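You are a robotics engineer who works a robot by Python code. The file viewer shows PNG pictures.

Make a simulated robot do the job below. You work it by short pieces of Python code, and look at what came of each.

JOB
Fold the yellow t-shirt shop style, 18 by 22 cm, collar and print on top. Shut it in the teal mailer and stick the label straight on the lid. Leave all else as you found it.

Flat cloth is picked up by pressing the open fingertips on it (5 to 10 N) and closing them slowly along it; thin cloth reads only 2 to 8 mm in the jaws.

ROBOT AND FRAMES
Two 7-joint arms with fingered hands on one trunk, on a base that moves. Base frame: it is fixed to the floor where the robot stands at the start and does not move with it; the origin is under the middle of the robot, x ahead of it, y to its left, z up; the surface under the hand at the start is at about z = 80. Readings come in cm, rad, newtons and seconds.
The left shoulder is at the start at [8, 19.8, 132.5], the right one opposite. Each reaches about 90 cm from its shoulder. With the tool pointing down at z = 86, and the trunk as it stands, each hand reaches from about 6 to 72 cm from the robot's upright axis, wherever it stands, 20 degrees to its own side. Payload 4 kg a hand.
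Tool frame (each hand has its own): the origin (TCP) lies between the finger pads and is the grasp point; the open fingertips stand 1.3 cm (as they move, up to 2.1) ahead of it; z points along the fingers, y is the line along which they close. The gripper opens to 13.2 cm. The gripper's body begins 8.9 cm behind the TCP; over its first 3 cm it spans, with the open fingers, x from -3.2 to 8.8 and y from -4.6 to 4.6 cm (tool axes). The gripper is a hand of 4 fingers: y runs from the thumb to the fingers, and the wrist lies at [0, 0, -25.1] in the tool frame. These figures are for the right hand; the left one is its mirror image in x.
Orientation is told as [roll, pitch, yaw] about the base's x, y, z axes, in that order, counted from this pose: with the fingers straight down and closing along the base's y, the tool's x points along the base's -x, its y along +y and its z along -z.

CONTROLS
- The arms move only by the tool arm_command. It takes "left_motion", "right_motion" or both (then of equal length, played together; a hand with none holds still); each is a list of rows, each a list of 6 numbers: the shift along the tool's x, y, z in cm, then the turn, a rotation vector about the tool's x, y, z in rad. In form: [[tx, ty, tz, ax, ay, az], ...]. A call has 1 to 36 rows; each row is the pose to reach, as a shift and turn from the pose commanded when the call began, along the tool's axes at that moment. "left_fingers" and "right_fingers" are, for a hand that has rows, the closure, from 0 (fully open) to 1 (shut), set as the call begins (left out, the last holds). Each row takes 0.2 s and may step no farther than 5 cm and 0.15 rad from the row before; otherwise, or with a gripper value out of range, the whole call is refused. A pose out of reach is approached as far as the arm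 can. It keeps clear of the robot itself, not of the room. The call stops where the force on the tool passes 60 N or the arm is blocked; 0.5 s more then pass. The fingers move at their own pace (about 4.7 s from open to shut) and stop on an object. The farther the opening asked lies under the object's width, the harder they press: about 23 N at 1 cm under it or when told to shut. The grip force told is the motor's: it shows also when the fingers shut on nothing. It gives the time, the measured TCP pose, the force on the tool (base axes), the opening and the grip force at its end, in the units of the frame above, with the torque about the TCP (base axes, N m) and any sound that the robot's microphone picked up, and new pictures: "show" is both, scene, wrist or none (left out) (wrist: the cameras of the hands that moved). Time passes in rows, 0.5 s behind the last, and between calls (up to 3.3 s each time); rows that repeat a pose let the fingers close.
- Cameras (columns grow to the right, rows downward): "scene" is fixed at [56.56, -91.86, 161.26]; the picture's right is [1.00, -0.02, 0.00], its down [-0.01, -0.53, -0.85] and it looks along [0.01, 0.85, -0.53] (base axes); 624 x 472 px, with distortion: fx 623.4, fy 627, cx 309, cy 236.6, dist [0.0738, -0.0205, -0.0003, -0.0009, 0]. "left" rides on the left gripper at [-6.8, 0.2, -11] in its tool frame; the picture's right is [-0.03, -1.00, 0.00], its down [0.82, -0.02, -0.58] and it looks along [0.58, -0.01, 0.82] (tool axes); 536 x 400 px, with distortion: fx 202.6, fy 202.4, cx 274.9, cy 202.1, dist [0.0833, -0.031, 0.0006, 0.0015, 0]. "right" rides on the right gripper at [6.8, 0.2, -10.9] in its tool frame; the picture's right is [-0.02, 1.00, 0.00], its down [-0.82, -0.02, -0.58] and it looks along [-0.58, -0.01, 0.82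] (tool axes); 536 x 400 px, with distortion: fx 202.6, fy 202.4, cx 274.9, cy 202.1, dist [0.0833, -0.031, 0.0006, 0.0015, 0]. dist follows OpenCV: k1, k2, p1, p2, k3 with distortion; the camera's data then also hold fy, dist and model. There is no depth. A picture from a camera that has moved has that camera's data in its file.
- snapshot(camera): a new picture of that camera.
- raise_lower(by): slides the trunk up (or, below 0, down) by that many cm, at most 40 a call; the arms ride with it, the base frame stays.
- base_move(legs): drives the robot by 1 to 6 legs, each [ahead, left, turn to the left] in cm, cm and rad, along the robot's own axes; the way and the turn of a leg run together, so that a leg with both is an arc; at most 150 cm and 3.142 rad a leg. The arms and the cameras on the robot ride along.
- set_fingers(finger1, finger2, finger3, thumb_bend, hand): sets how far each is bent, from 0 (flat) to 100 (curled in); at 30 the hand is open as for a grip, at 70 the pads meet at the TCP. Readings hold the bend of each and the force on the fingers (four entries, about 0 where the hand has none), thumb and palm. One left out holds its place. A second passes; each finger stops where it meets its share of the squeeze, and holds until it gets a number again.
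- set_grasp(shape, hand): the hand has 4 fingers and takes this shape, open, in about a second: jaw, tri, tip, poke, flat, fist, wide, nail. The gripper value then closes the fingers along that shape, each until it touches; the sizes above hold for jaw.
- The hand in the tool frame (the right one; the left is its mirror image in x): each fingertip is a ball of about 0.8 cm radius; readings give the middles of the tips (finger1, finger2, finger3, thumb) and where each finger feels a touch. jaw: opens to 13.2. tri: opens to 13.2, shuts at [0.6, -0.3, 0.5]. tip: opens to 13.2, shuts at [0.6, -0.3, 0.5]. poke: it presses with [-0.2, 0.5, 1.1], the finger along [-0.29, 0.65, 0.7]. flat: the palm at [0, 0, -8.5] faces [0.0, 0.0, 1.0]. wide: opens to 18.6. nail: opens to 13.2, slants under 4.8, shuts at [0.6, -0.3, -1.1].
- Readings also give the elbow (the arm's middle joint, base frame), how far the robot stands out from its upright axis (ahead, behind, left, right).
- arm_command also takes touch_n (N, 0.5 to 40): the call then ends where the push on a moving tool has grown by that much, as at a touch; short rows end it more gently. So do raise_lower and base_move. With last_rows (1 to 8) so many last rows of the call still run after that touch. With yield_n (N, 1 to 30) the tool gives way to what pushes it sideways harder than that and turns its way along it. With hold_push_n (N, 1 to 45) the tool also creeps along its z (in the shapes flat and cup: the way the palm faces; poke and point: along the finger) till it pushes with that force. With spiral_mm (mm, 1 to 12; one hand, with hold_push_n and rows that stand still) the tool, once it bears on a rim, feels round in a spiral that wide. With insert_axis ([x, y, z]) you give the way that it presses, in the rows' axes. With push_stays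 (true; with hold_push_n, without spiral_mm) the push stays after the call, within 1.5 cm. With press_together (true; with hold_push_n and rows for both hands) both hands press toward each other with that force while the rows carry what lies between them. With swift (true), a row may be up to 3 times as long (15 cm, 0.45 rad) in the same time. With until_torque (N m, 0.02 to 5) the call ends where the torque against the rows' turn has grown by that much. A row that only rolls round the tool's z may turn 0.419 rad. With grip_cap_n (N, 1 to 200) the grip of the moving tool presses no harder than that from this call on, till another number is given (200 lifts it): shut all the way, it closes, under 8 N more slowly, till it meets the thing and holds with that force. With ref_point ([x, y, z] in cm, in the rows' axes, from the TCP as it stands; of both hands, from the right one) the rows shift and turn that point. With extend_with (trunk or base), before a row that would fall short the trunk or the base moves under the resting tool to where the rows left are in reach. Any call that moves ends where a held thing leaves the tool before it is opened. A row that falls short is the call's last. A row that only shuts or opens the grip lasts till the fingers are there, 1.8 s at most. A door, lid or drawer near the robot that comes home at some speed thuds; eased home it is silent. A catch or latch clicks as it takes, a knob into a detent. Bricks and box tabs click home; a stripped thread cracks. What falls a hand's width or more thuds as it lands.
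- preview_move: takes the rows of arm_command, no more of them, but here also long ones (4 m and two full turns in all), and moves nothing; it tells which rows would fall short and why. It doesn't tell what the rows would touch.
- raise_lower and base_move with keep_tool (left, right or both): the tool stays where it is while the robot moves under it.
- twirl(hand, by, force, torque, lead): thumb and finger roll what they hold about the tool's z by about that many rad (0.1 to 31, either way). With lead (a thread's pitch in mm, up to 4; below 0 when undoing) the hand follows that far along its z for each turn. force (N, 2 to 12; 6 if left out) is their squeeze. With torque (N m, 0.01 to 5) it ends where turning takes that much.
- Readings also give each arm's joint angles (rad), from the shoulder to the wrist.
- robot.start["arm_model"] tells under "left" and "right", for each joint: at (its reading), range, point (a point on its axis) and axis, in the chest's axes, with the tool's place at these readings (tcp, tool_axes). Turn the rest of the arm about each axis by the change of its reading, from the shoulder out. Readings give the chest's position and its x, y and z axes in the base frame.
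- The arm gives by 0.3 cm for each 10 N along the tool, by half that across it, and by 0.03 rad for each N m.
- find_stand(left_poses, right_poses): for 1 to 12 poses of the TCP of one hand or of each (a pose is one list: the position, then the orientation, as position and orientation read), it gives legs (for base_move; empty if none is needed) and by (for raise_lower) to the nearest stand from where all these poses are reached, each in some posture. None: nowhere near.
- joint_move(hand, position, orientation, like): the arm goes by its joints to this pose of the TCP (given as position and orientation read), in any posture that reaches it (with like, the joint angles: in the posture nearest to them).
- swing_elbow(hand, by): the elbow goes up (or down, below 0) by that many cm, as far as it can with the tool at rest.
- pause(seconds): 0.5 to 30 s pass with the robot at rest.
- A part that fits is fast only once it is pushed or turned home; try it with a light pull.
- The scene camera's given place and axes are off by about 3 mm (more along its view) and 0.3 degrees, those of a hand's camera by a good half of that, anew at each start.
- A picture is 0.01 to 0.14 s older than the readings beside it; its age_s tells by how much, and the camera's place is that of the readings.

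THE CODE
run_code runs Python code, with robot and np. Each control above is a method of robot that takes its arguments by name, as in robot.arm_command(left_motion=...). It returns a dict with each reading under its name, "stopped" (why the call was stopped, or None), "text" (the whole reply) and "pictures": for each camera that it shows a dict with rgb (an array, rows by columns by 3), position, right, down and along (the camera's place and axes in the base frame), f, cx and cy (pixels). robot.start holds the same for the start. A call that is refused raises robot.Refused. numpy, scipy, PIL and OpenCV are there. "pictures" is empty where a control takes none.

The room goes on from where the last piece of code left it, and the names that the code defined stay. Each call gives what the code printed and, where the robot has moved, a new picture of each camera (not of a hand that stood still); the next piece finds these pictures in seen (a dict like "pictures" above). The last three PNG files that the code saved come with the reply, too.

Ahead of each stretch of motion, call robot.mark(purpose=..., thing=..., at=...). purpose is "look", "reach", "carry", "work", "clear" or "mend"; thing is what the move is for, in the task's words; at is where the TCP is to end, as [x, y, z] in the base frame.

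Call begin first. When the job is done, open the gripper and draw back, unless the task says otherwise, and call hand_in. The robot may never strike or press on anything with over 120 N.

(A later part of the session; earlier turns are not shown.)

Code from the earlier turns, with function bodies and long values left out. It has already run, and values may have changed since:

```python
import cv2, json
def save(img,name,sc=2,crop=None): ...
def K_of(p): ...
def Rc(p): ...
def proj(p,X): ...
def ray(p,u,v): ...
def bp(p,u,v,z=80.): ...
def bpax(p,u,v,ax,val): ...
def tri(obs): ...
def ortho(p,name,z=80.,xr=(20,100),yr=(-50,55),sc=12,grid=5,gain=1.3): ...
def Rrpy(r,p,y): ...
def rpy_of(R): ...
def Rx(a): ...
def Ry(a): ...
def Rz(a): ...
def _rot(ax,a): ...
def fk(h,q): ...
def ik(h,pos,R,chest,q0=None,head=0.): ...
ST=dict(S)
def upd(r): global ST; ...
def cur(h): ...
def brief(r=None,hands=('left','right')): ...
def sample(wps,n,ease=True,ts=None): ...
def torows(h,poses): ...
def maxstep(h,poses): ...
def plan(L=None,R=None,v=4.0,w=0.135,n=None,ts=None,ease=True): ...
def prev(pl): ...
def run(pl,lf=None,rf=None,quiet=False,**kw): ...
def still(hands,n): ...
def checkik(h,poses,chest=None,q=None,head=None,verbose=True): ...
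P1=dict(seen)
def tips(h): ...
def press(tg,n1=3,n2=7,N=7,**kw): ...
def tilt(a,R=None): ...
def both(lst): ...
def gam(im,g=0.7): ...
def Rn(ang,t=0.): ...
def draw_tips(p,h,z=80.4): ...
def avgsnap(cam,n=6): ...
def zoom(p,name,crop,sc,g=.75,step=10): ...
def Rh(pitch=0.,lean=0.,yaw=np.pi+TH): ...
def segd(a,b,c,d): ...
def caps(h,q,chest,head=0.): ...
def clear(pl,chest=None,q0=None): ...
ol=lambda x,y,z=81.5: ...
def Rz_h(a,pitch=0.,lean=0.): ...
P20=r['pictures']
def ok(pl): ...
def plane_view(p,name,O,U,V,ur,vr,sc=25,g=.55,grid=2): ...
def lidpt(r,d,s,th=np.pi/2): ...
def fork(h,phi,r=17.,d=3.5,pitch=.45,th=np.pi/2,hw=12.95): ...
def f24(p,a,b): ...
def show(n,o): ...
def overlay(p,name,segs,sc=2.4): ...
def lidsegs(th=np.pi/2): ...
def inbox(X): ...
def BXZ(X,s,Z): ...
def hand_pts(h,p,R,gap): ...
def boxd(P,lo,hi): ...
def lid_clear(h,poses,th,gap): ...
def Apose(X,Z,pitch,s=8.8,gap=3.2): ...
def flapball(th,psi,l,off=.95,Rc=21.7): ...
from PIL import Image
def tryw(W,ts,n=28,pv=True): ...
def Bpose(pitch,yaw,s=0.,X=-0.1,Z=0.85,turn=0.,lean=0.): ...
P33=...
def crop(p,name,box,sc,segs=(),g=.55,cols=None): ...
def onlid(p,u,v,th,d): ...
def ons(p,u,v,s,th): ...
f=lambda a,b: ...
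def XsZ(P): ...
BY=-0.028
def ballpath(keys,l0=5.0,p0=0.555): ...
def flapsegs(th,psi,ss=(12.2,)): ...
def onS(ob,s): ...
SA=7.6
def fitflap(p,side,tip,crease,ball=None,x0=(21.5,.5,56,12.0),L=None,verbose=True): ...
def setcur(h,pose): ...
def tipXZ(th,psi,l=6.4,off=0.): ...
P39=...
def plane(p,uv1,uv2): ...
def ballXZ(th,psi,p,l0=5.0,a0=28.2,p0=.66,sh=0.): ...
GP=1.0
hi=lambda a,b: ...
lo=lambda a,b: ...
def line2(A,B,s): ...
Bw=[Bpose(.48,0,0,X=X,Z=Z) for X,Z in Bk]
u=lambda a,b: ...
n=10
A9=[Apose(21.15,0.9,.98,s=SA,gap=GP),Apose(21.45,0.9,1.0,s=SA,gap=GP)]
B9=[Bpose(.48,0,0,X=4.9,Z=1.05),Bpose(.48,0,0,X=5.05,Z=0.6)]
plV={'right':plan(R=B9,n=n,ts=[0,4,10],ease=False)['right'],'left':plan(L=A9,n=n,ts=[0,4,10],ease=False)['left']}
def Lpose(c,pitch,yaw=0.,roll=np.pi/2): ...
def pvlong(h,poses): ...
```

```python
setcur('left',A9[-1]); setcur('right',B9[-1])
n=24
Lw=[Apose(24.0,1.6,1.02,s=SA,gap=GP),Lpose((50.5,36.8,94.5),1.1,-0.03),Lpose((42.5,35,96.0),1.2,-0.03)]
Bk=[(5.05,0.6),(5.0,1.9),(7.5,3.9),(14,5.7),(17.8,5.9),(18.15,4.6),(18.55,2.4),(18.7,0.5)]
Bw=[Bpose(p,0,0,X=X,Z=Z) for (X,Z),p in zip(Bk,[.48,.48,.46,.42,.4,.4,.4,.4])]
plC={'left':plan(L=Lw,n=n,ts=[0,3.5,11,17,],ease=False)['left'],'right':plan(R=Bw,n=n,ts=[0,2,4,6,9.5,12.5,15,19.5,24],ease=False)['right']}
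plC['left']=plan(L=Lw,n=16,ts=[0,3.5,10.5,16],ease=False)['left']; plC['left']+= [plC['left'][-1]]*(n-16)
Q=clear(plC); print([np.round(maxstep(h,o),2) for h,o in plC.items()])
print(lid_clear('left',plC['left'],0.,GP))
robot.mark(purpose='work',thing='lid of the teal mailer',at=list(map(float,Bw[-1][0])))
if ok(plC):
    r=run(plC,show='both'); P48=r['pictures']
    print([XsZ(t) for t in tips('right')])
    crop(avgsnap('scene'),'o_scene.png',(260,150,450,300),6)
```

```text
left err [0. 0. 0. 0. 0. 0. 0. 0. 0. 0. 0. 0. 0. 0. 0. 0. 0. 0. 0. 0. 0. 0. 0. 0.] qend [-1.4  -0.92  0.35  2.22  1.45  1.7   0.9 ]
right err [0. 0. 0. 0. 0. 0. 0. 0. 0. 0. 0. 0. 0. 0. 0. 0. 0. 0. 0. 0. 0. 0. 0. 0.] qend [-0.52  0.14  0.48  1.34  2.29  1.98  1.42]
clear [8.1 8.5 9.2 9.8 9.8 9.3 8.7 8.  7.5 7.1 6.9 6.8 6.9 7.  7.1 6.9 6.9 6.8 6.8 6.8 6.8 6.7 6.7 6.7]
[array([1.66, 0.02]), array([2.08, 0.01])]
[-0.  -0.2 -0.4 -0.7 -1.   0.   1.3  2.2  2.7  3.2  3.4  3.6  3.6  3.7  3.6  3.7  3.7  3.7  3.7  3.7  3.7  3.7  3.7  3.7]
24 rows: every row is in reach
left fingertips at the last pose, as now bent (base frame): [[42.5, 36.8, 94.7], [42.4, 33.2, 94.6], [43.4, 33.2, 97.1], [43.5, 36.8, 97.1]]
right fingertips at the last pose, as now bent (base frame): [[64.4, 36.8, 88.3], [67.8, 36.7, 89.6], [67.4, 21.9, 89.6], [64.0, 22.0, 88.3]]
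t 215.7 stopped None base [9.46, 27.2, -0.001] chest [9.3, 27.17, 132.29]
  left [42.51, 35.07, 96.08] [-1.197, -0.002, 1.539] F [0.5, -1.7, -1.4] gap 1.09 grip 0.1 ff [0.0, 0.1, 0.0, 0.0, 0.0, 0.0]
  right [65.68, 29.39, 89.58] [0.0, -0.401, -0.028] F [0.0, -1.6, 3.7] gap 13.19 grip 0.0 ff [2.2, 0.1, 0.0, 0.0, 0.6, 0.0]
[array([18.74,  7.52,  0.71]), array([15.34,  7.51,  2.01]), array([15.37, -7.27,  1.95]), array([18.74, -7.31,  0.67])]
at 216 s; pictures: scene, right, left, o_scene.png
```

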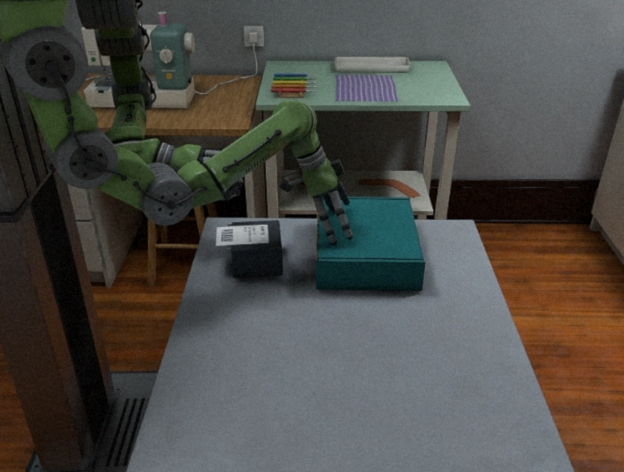

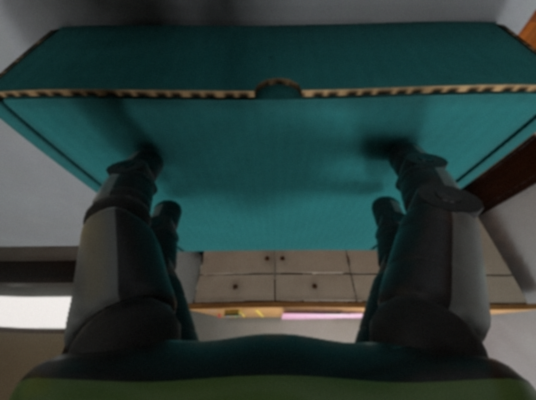

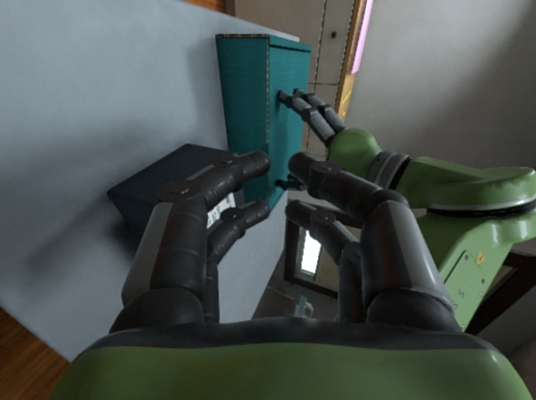

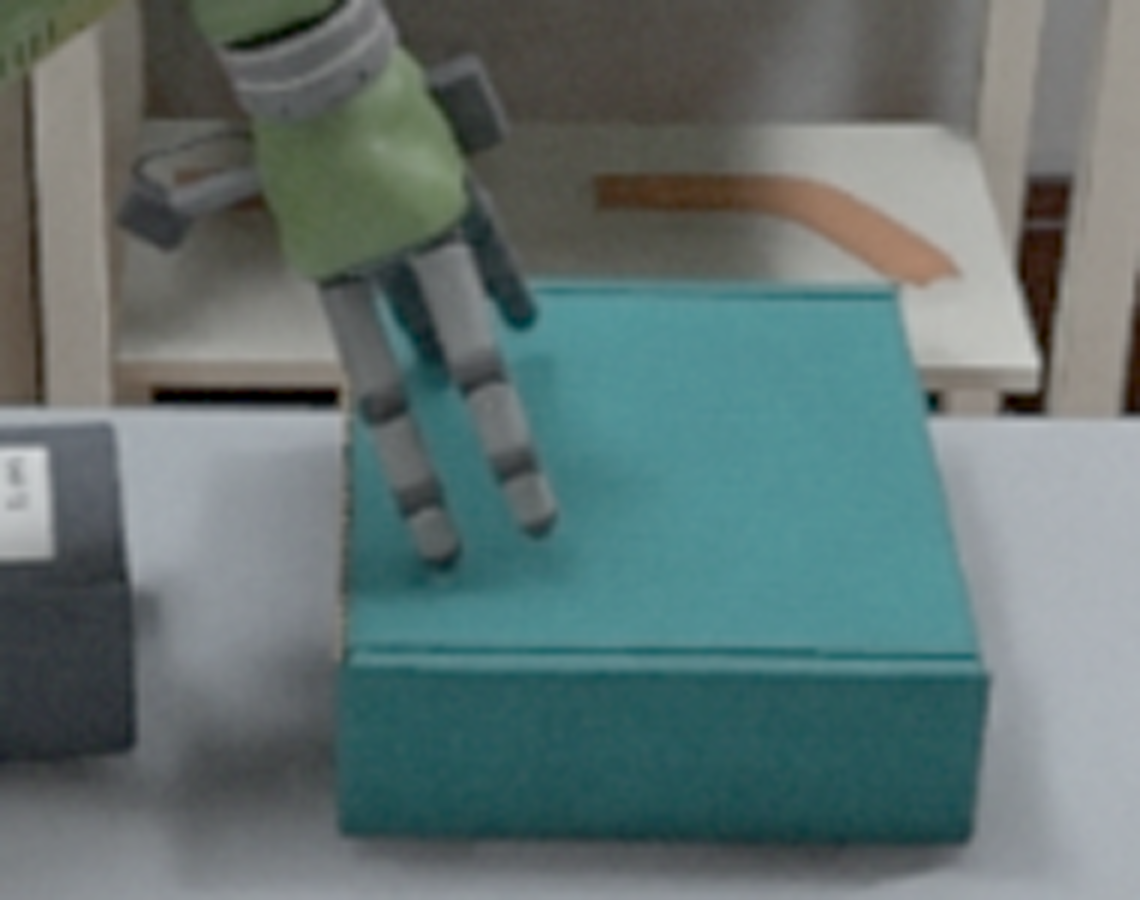

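```python
Ll=avgsnap('left',8); Rr=avgsnap('right',8)
zl=zoom(Ll,'z1.png',(205,25,325,125),9,g=.6)
zr=zoom(Rr,'z2.png',(0,10,536,270),2.5,g=.6,step=50)
a=cv2.resize(gam(Rr['rgb'],.55)[65:125,0:80],None,fx=6,fy=6,interpolation=cv2.INTER_CUBIC)
b=cv2.resize(gam(Rr['rgb'],.55)[60:120,238:318],None,fx=6,fy=6,interpolation=cv2.INTER_CUBIC)
c=cv2.resize(gam(Rr['rgb'],.55)[65:125,456:536],None,fx=6,fy=6,interpolation=cv2.INTER_CUBIC)
Image.fromarray(np.hstack([a,b,c])).save('z3.png')
```

```text
at 216 s; pictures: z1.png, z2.png, z3.png
```

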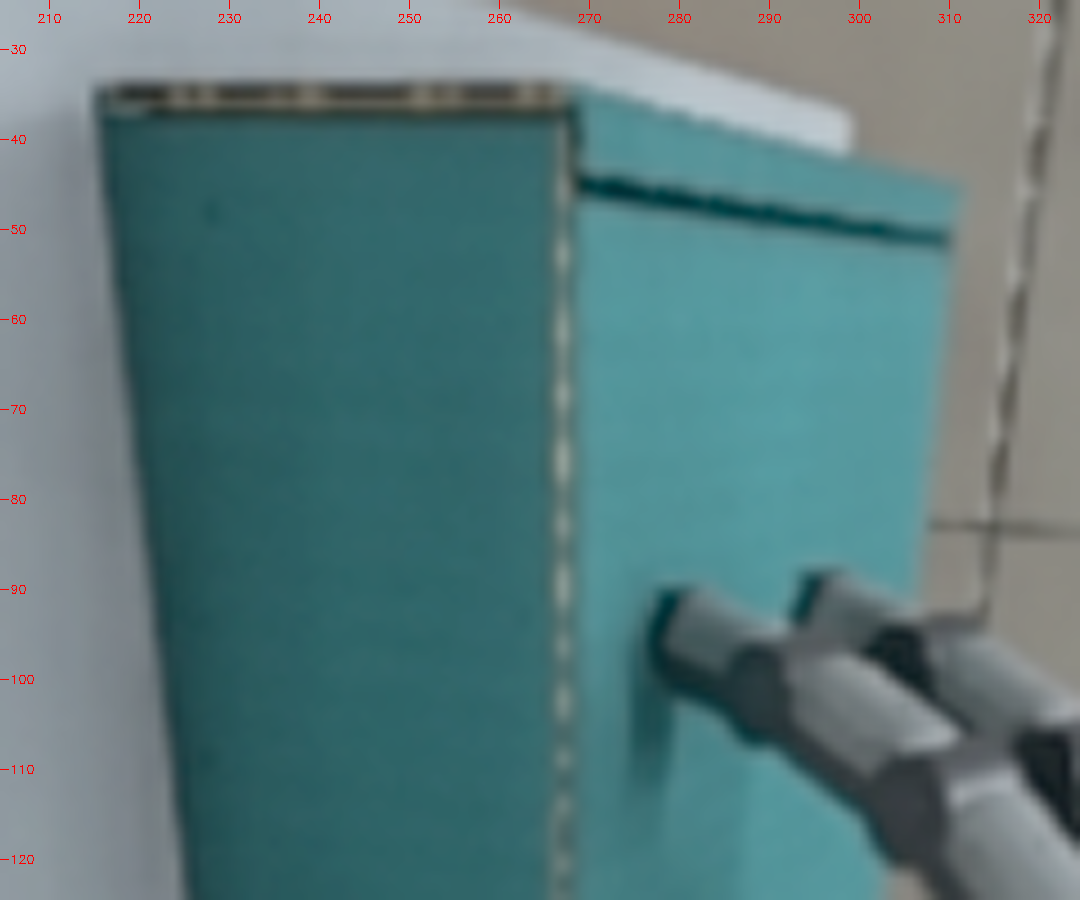

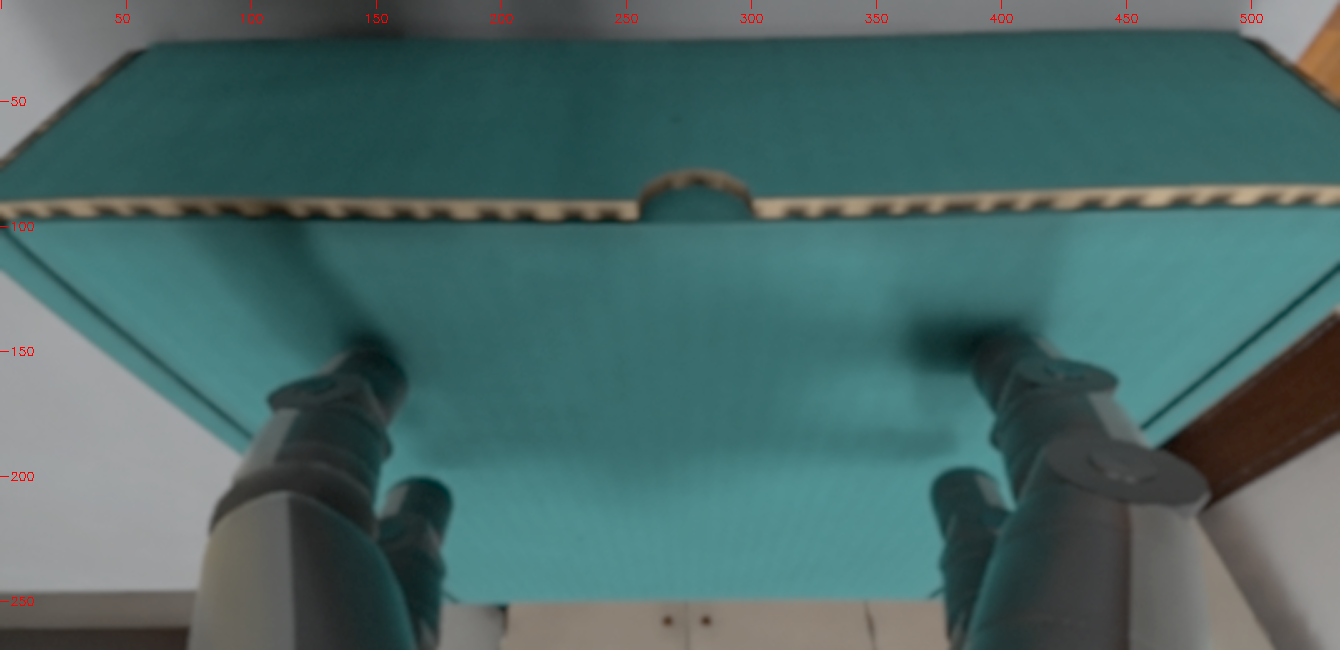

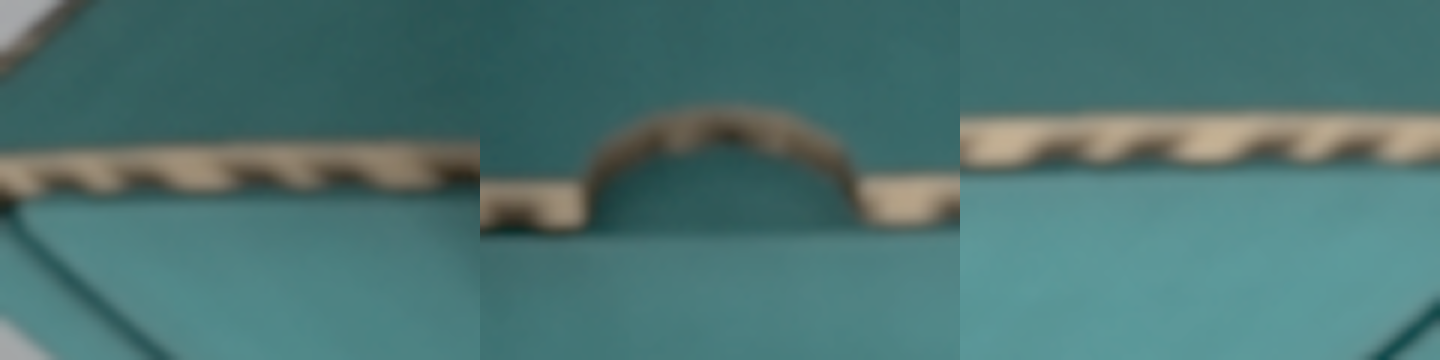

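```python
f=lambda p:(lambda a,b:(p,(a+.5)/2.2-.5,(b+.5)/2.2-.5))
a_,b_,c_=f(P20['left']),f(P33['left']),f(P1['left'])
FL,e=tri([c_(70,140),b_(219,480),a_(1141,299)]); print('far left',FL,np.round(e,2))
FR,e=tri([c_(260,127),a_(1037,304)]); print('far right',FR,np.round(e,2))
NR,e=tri([b_(42,686),a_(1172,57)]); print('near right',NR,np.round(e,2))
p=P39['left']; zz=zoom(p,'z1.png',(0,250,140,380),7,g=.7)
print('near left',[bp(*c_(224,394),z) for z in (88,88.3,88.6)])
print('lip',tri([b_(120,669),a_(1113,117)]), tri([b_(143,663),a_(1092,133)]))
S=avgsnap('scene',8); zs=zoom(S,'z2.png',(205,210,295,285),11,g=.7)
```

```text
far left [49.51 30.07 87.55] [0.49 0.29 0.23]
far right [49.87 22.01 88.1 ] [0.29 0.29]
near right [39.06 21.86 87.55] [0.02 0.02]
near left [array([38.18, 28.78, 88.  ]), array([38.35, 28.5 , 88.3 ]), array([38.52, 28.22, 88.6 ])]
lip (array([41.58, 20.57, 87.3 ]), [0.07078569551637885, 0.07078569551637984]) (array([42.3 , 20.09, 87.1 ]), [0.05263641502438478, 0.05263641502437749])
at 216 s; pictures: z1.png, z2.png
```

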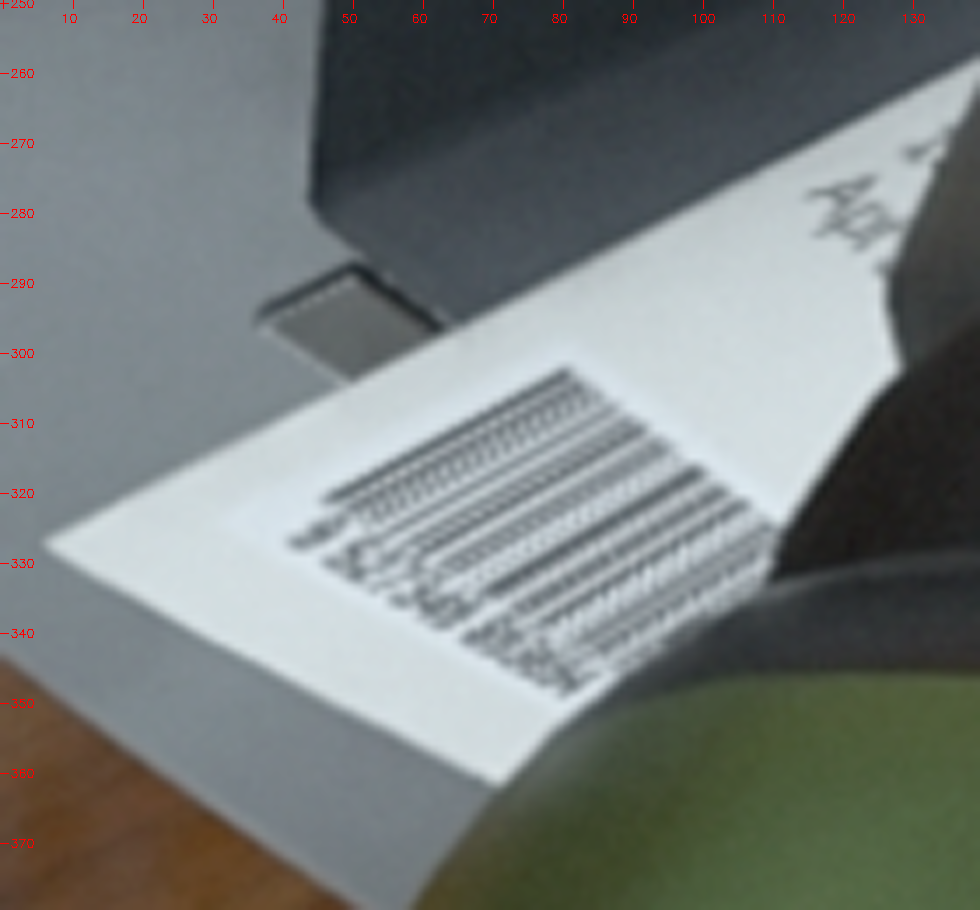

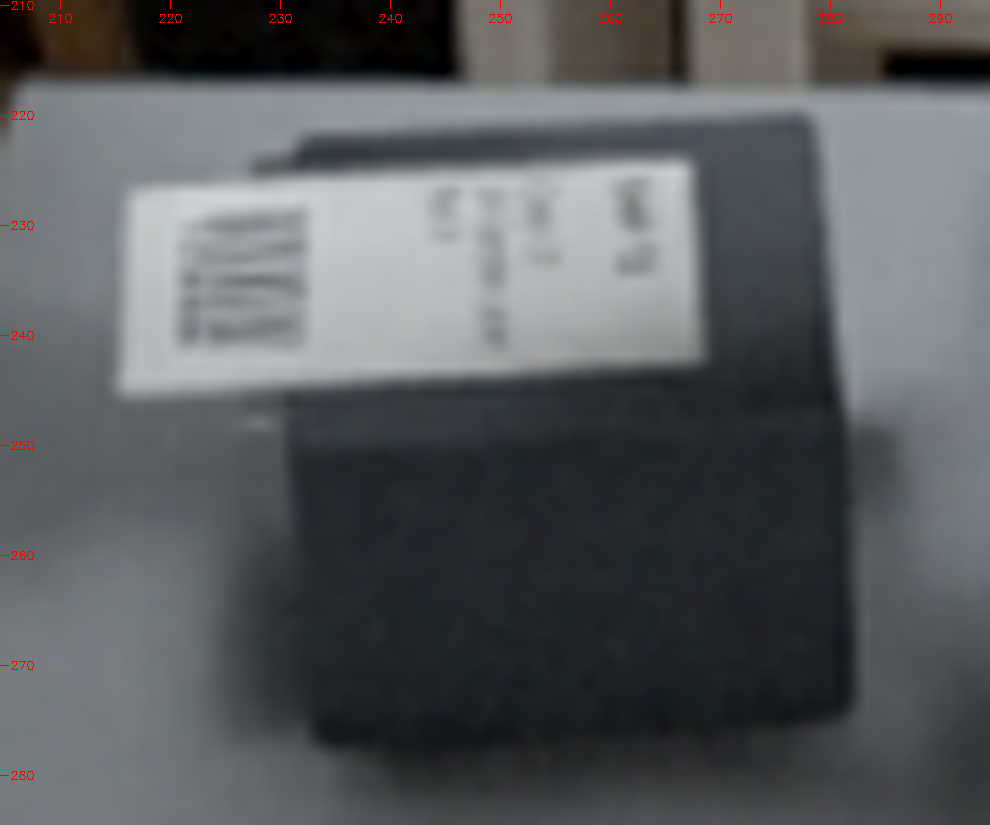

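```python
NL,e=tri([c_(224,394),zz(44,543)]); print('near left',NL,e)
setcur('right',Bw[-1])
n=24
Lw=[Lpose((36.8,29.5,95.0),1.33,0.02),Lpose((35.3,25.6,91.8),1.45,0.05)]
best=None
for sg in (1,-1):
    Rw=[(np.array([66.5,29.3,92.0]),Rz(BY)@Ry(-.39)@Rrpy(0,0,0.02*sg)),(np.array([72.5,28.5,97.5]),Rz(BY)@Ry(-.36)@Rrpy(0,0,sg*1.55)),(np.array([79.5,29,98.0]),Rz(BY)@Ry(-.36)@Rrpy(0,0,sg*np.pi))]
    pl_={'left':plan(L=Lw,n=26,ease=True)['left'],'right':plan(R=Rw,n=26,ts=[0,2.5,14,26],ease=False)['right']}
    print(sg,[np.round(maxstep(h,o),3) for h,o in pl_.items()]); Q=clear(pl_); t=prev(pl_)['text']; 
    if 'every row is in reach' in t and best is None: best=(sg,pl_,Rw)
print(best[0] if best else None)
```

```text
near left [38.12 29.19 87.42] [0.24260907737047988, 0.24260907737047366]
1 [array([0.63, 0.01]), array([1.19, 0.13])]
left err [0.  0.  0.  0.  0.  0.  0.  0.  0.  0.  0.  0.  0.  0.  0.  0.  0.  0.  0.  0.1 0.1 0.2 0.2 0.2 0.2 0.2] qend [-1.86 -0.57  0.52  1.53  0.8   2.43  0.77]
right err [0. 0. 0. 0. 0. 0. 0. 0. 0. 0. 0. 0. 0. 0. 0. 0. 0. 0. 0. 0. 0. 0. 0. 0. 0. 0.] qend [-0.39  0.65  0.61  0.57  2.43  1.81 -1.73]
clear [ 6.7  6.6  6.7  6.8  7.1  7.4  7.6  7.9  8.2  8.4  8.6  8.8  9.   9.3  9.5  9.9 10.3 10.8 11.4 12.  12.6 13.2 14.  14.7 15.4 16. ]
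26 rows: right hand would fall short: row 26 (row 26: joint 7 at its end (1 is at the shoulder); short by 0.2 cm and 1.431 rad; another posture of the arm reaches the last pose; with extend_with the robot looks for a place from which the rows are in reach)
left fingertips at the last pose, as now bent (base frame): [[35.5, 27.4, 90.4], [35.7, 23.8, 90.4], [36.0, 23.8, 93.0], [35.8, 27.4, 93.0]]
right fingertips at the last pose, as now bent (base frame): [[81.1, 21.6, 98.2], [77.8, 21.7, 96.8], [78.3, 36.5, 96.8], [81.7, 36.4, 98.2]]
-1 [array([0.63, 0.01]), array([1.19, 0.13])]
left err [0.  0.  0.  0.  0.  0.  0.  0.  0.  0.  0.  0.  0.  0.  0.  0.  0.  0.  0.  0.1 0.1 0.2 0.2 0.2 0.2 0.2] qend [-1.86 -0.57  0.52  1.53  0.8   2.43  0.77]
right err [ 0.   0.   0.   0.   0.   0.   0.   0.   0.   0.   0.   0.   0.   0.   0.   0.   1.7  3.6  5.4  7.   8.4  9.8 11.6 13.6 15.8 18.1] qend [-0.3   0.95 -0.21  1.48  1.75  2.85  2.99]
clear [ 6.7  6.6  6.6  6.7  6.9  7.1  7.3  7.5  7.6  7.7  7.8  7.9  8.1  8.2  8.4  8.3  9.   9.8 10.7 11.4 12.  12.7 13.3 14.  14.6 15.1]
26 rows: right hand would fall short: row 17, 18, 19, 20, 21, 22, 23, 24, 25, 26 (row 17: joint 7 at its end (1 is at the shoulder); short by 0.5 cm and 0.105 rad; another posture of the arm reaches the last pose; with extend_with the robot looks for a place from which the rows are in reach)
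left fingertips at the last pose, as now bent (base frame): [[35.5, 27.4, 90.4], [35.7, 23.8, 90.4], [36.0, 23.8, 93.0], [35.8, 27.4, 93.0]]
right fingertips at the last pose, as now bent (base frame): [[81.1, 21.6, 98.2], [77.8, 21.7, 96.8], [78.3, 36.5, 96.8], [81.7, 36.4, 98.2]]
None
at 216 s; pictures: scene
```

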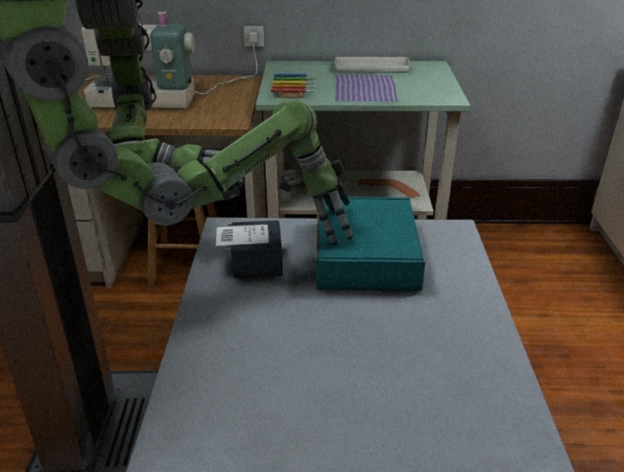

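```python
n=14; GL=3.4
Lw=[Lpose((37.6,29.8,94.8),1.32,0.0),Lpose((36.2,25.8,91.3),1.44,0.02)]
Rw=[(np.array([66.5,29.3,92.0]),Rz(BY)@Ry(-.39)@Rrpy(0,0,0.02)),(np.array([74.5,28.0,98.5]),Rz(BY)@Ry(-.36)@Rrpy(0,0,1.55))]
pl_={'left':plan(L=Lw,n=n,ease=True)['left'],'right':plan(R=Rw,n=n,ts=[0,2.3,14],ease=False)['right']}
print([np.round(maxstep(h,o),3) for h,o in pl_.items()]); Q=clear(pl_)
print([ (XsZ(p)) for p,R in pl_['left'][-2:]])
robot.mark(purpose='reach',thing='label',at=list(map(float,Lw[-1][0])))
if ok(pl_):
    r=run(pl_,lf=1-GL/13.2,rf=1-3.0/13.2,show='both'); P49=r['pictures']; print(r['left_joint angles'],r['left_elbow'])
    Ll=avgsnap('left'); zl=zoom(Ll,'z1.png',(150,60,400,330),4,g=.7,step=20); crop(avgsnap('scene'),'o_scene.png',(150,150,450,300),4)
```

```text
[array([1.15, 0.02]), array([1.27, 0.13])]
left err [0. 0. 0. 0. 0. 0. 0. 0. 0. 0. 0. 0. 0. 0.] qend [-1.84 -0.53  0.36  1.66  0.86  2.34  0.82]
right err [0. 0. 0. 0. 0. 0. 0. 0. 0. 0. 0. 0. 0. 0.] qend [-0.41  0.43  0.66  0.91  2.3   2.06 -0.28]
clear [ 6.6  6.4  6.4  6.6  6.8  6.9  7.1  7.2  7.5  8.1  9.  10.1 11.2 12.2]
[array([46.58, -4.05,  3.83]), array([46.61, -4.3 ,  3.55])]
14 rows: every row is in reach
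left fingertips at the last pose, as now bent (base frame): [[36.4, 27.6, 89.9], [36.5, 24.0, 89.9], [36.8, 24.0, 92.5], [36.8, 27.6, 92.5]]
right fingertips at the last pose, as now bent (base frame): [[67.7, 26.6, 95.5], [67.9, 30.2, 95.4], [81.8, 29.6, 100.6], [81.6, 26.0, 100.7]]
t 219.1 stopped None base [9.46, 27.2, -0.001] chest [9.41, 27.11, 132.29]
  left [36.21, 25.73, 91.21] [-1.44, -0.002, 1.586] F [-0.5, -0.2, 1.4] gap 3.43 grip 0.1 ff [0.1, 0.0, 0.0, 0.0, 0.1, 0.0]
  right [74.56, 28.04, 98.57] [-0.356, -0.002, 1.522] F [-2.3, 0.2, 2.0] gap 3.03 grip 0.1 ff [0.0, 0.1, 0.1, 0.1, 0.0, 0.0]
[-1.845, -0.527, 0.356, 1.658, 0.859, 2.346, 0.822] [19.3, 54.3, 100.6]
at 219 s; pictures: scene, right, left, z1.png, o_scene.png
```

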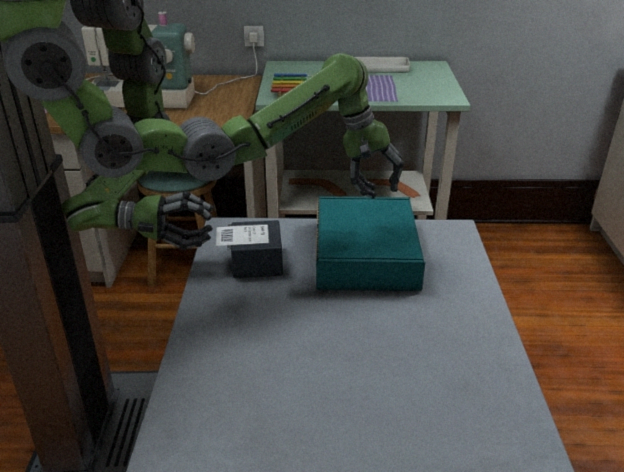

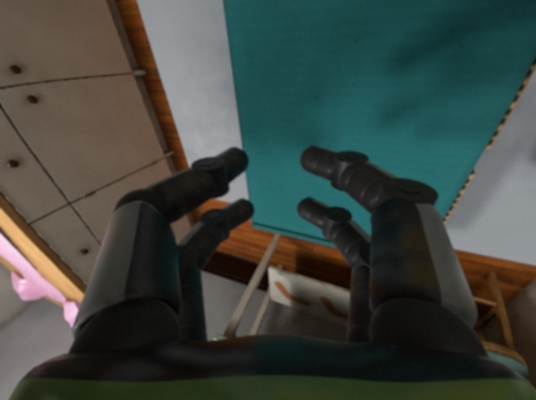

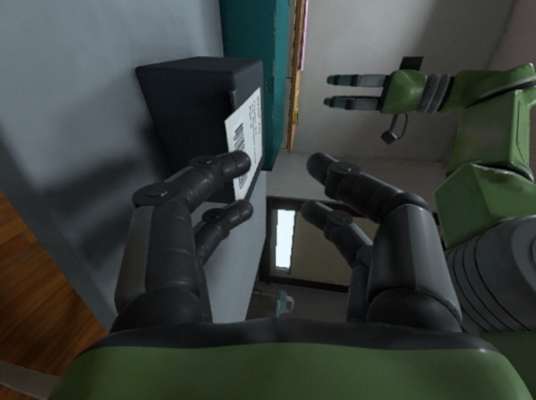

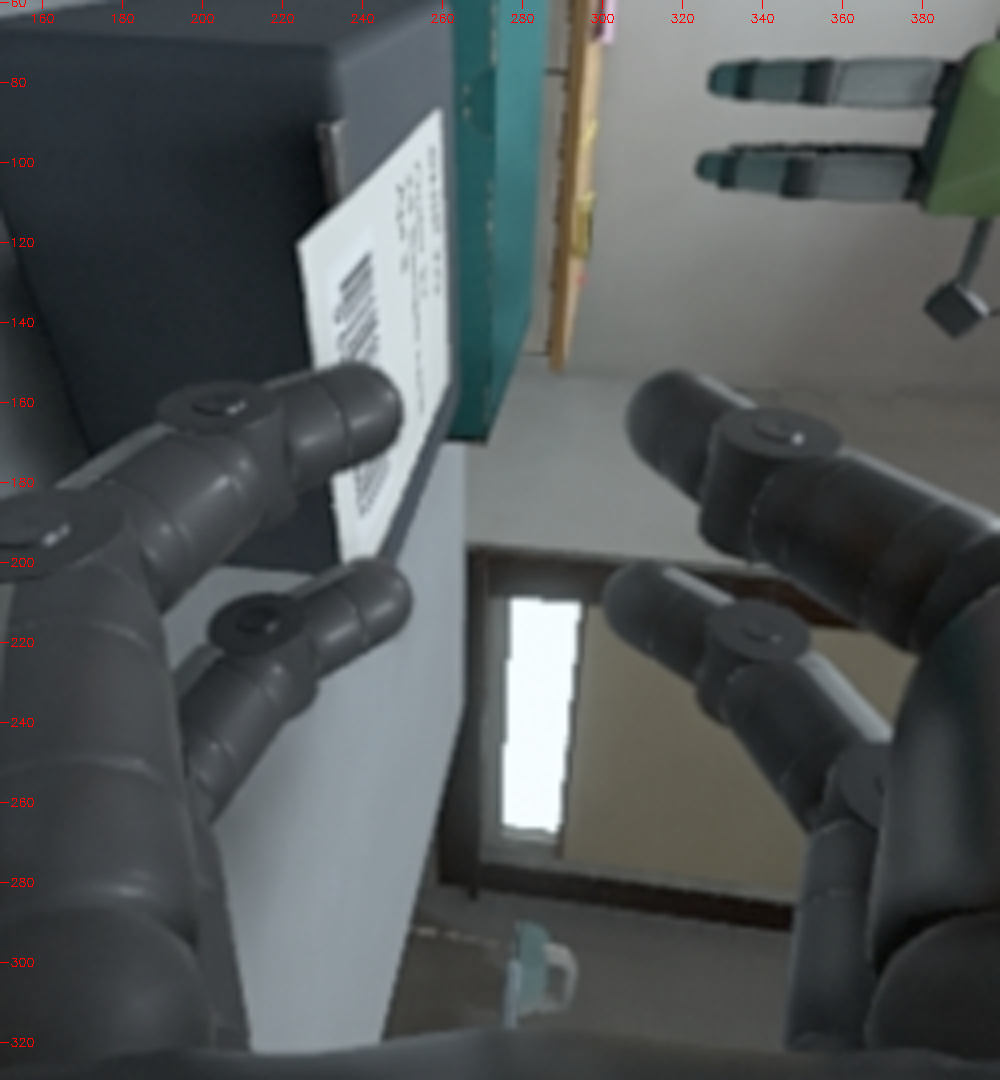

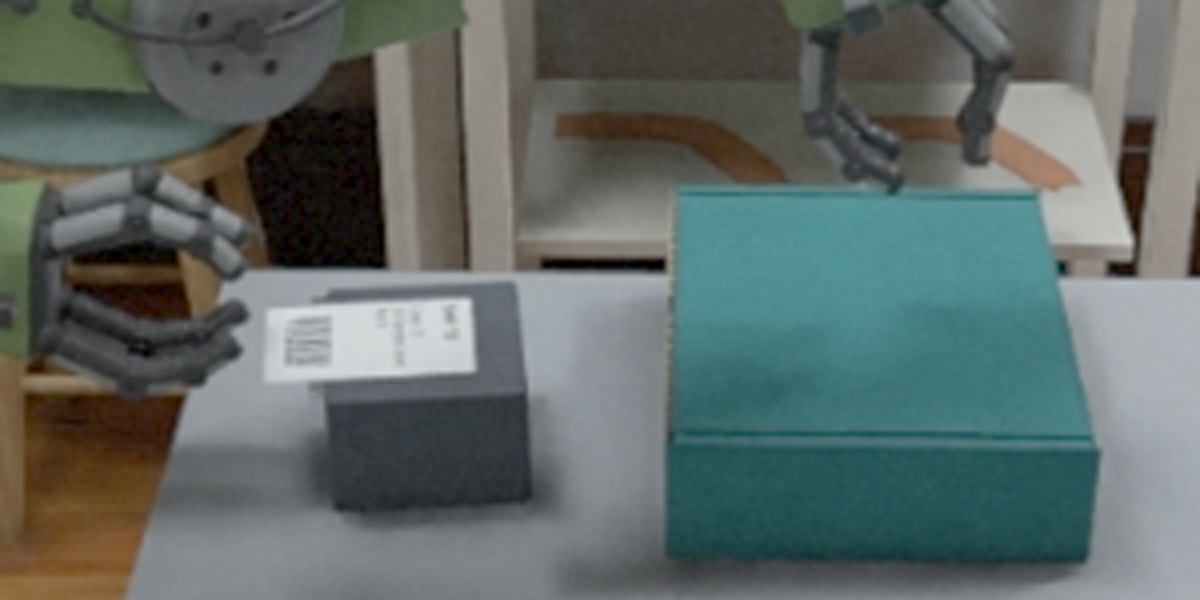

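```python
NL,e=tri([zl(297,243),zz(44,543)]); print('near left',NL,np.round(e,2))
FL,e=tri([zl(441,108),b_(219,480)]); print('far left',FL,np.round(e,2))
LP,e=tri([zl(326,122),zz(256,324)]); print('lip',LP,np.round(e,2))
for z in (87.6,87.8,88.0):
    print(z,'NL',bp(*zl(297,243),z),'near edge',bp(*zl(343,555),z),'FL',bp(*zl(441,108),z),'FR',bp(*zl(451,385),z))
    print('   P39 NL',bp(*zz(44,543),z),'edge',bp(*zz(500,785),z),'left side',bp(*zz(975,55),z),'| P33 NR',bp(*b_(42,686),z),'FL',bp(*b_(219,480),z))
    print('   scene',[bp(*zs(a,b),z) for a,b in ((128,188),(691,159),(707,362),(116,395))])
print(tips('left'))
```

```text
near left [38.42 29.29 87.47] [0.04 0.04]
far left [49.81 30.14 87.61] [0.03 0.03]
lip [40.72 30.67 87.41] [0. 0.]
87.6 NL [38.15 29.32 87.6 ] near edge [38.71 23.17 87.6 ] FL [49.93 30.1  87.6 ] FR [50.88 22.11 87.6 ]
   P39 NL [38.51 29.47 87.6 ] edge [38.98 22.68 87.6 ] left side [46.56 30.14 87.6 ] | P33 NR [39.07 21.9  87.6 ] FL [49.82 30.17 87.6 ]
   scene [array([37.45, 30.72, 87.6 ]), array([49.08, 31.7 , 87.6 ]), array([49.71, 23.82, 87.6 ]), array([38.08, 22.81, 87.6 ])]
87.8 NL [37.61 29.45 87.8 ] near edge [38.15 23.55 87.8 ] FL [48.9 30.2 87.8] FR [49.81 22.54 87.8 ]
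   P39 NL [38.63 29.65 87.8 ] edge [39.1  22.95 87.8 ] left side [46.58 30.31 87.8 ] | P33 NR [39.2  22.08 87.8 ] FL [49.86 30.29 87.8 ]
   scene [array([37.5 , 30.38, 87.8 ]), array([49.1 , 31.36, 87.8 ]), array([49.73, 23.51, 87.8 ]), array([38.13, 22.5 , 87.8 ])]
88.0 NL [37.08 29.58 88.  ] near edge [37.6  23.94 88.  ] FL [47.88 30.29 88.  ] FR [48.75 22.97 88.  ]
   P39 NL [38.76 29.83 88.  ] edge [39.22 23.22 88.  ] left side [46.6  30.49 88.  ] | P33 NR [39.34 22.27 88.  ] FL [49.91 30.41 88.  ]
   scene [array([37.56, 30.05, 88.  ]), array([49.12, 31.02, 88.  ]), array([49.75, 23.19, 88.  ]), array([38.18, 22.19, 88.  ])]
[[36.53 27.58 88.66]
 [36.43 23.95 88.69]
 [37.03 23.89 93.68]
 [37.03 27.48 93.51]]
at 219 s; pictures: none, as the robot has not moved
```

```python
LY=0.075; lx=np.array([np.cos(LY),np.sin(LY),0]); LE=np.array([38.71,25.5,87.5])
G=Lpose(LE+0.75*lx,1.53,LY)
Lw=[Lpose((36.55,25.5,88.6),1.45,0.025),Lpose((37.4,25.4,87.6),1.48,0.04),G]
plA=plan(L=Lw,n=8,ts=[0,3,5,8],ease=False)
qs,es=checkik('left',plA['left']); print(qs[:,0]); print(np.array([p for p,R in plA['left']]))
robot.mark(purpose='reach',thing='label',at=list(map(float,G[0])))
if ok(plA):
    r=run(plA,show='both'); P50=r['pictures']; print(r['left_joint angles'],tips('left'))
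    Ll=avgsnap('left'); zl=zoom(Ll,'z1.png',(190,70,360,260),5,g=.7,step=20); crop(avgsnap('scene'),'o_scene.png',(150,180,310,290),6)
```

```text
left err [0. 0. 0. 0. 0. 0. 0. 0.] qend [-1.7  -0.39  0.25  1.46  0.89  2.19  1.07]
[-1.84 -1.83 -1.83 -1.81 -1.79 -1.76 -1.73 -1.7 ]
[[36.26 25.64 90.19]
 [36.38 25.57 89.31]
 [36.55 25.5  88.6 ]
 [36.89 25.44 87.96]
 [37.4  25.4  87.6 ]
 [37.98 25.42 87.54]
 [38.66 25.47 87.51]
 [39.46 25.56 87.5 ]]
8 rows: every row is in reach
left fingertips at the last pose, as now bent (base frame): [[39.8, 27.4, 85.0], [40.0, 23.8, 85.0], [40.1, 23.8, 90.0], [39.9, 27.4, 90.0]]
t 221.1 stopped None base [9.46, 27.2, -0.001] chest [9.39, 27.1, 132.29]
  left [39.43, 25.57, 87.5] [-1.531, 0.0, 1.653] F [-1.8, -0.8, 1.1] gap 3.43 grip 0.1 ff [0.0, 0.0, 0.0, 0.0, 0.1, 0.1]
[-1.695, -0.389, 0.25, 1.459, 0.885, 2.199, 1.059] [[39.86 27.45 84.98]
 [40.   23.82 85.01]
 [40.14 23.77 90.04]
 [39.92 27.36 89.87]]
at 221 s; pictures: scene, left, z1.png, o_scene.png
```

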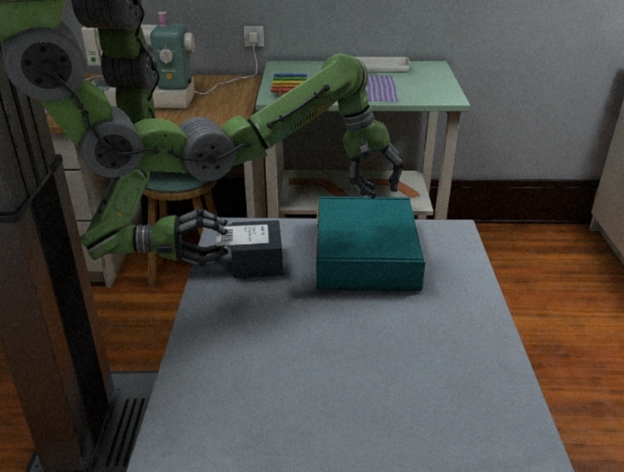

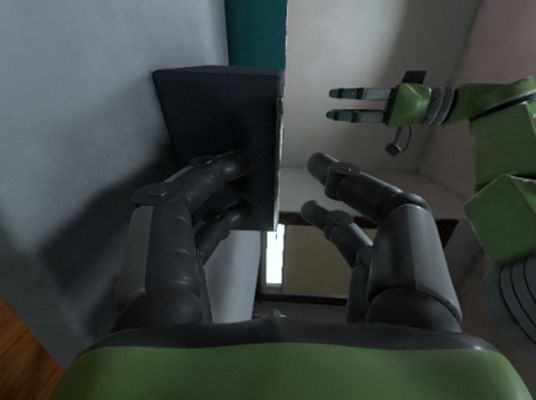

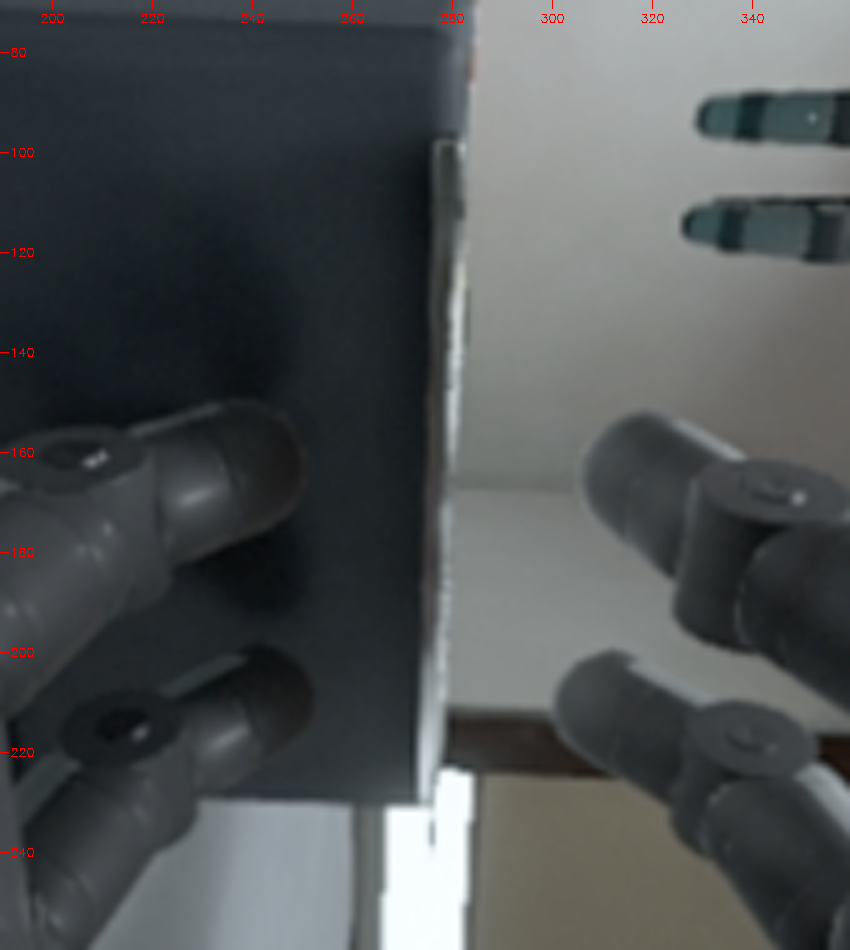

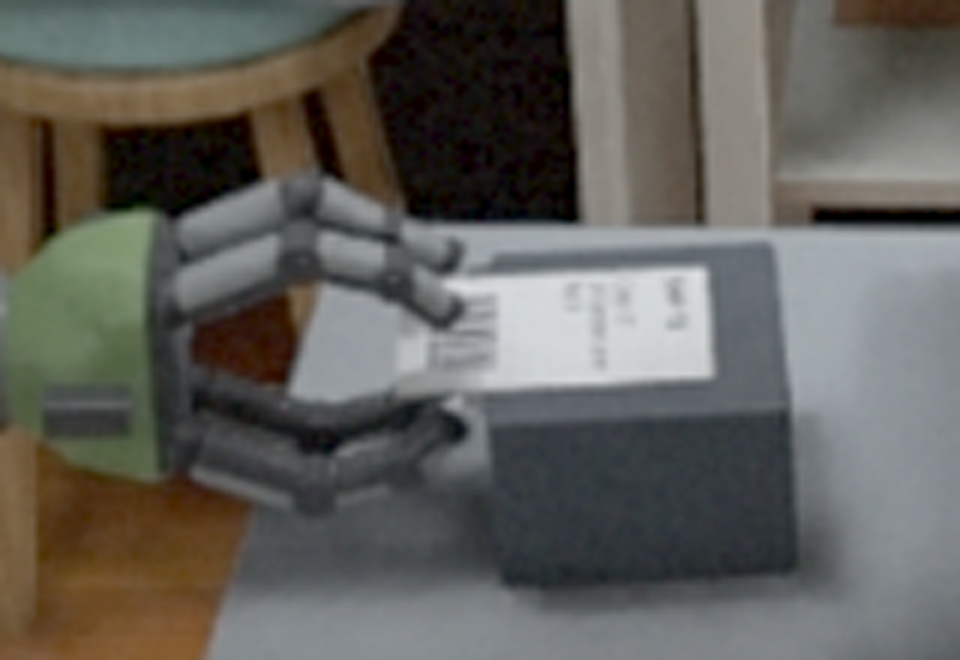

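```python
G=cur('left')
up=(G[0]+np.array([-0.3,0,1.6]),G[1]); up2=(G[0]+np.array([0.3,0.1,5.0]),G[1])
rows=[G]*8+sample([G,up,up2],7,ease=False,ts=[0,3.5,7])
robot.mark(purpose='carry',thing='label',at=list(map(float,up2[0])))
plA={'left':rows}
if ok(plA):
    r=run(plA,lf=1.0,grip_cap_n=12,show='both'); P51=r['pictures']; print(r['left_bend'],r['left_fingertips'],r.get('left_touch'))
    Ll=avgsnap('left'); zl=zoom(Ll,'z1.png',(170,50,380,290),4,g=.7,step=20); crop(avgsnap('scene'),'o_scene.png',(150,170,310,290),6)
```

```text
15 rows: every row is in reach
left fingertips at the last pose, as now bent (base frame): [[40.1, 27.5, 90.0], [40.3, 23.9, 90.0], [40.4, 23.9, 95.0], [40.2, 27.5, 95.0]]
t 225.6 stopped None base [9.46, 27.2, -0.001] chest [9.39, 27.11, 132.29]
  left [39.76, 25.72, 92.53] [-1.529, 0.0, 1.653] F [0.4, -0.4, 0.3] gap 0.0 grip 11.8 ff [12.3, 10.8, 11.1, 0.1, 12.0, 0.0]
[69.0, 70.0, 72.0, 72.0] [[-1.77, 0.8, 0.75], [1.8, 0.85, 0.46], [1.76, -0.37, 0.4], [-1.75, -0.23, 0.25]] [[-1.77, 0.31, 0.59], [1.96, 0.29, 0.38], [1.87, 0.2, 0.56], [-1.75, 0.29, 0.44]]
at 226 s; pictures: scene, left, z1.png, o_scene.png
```

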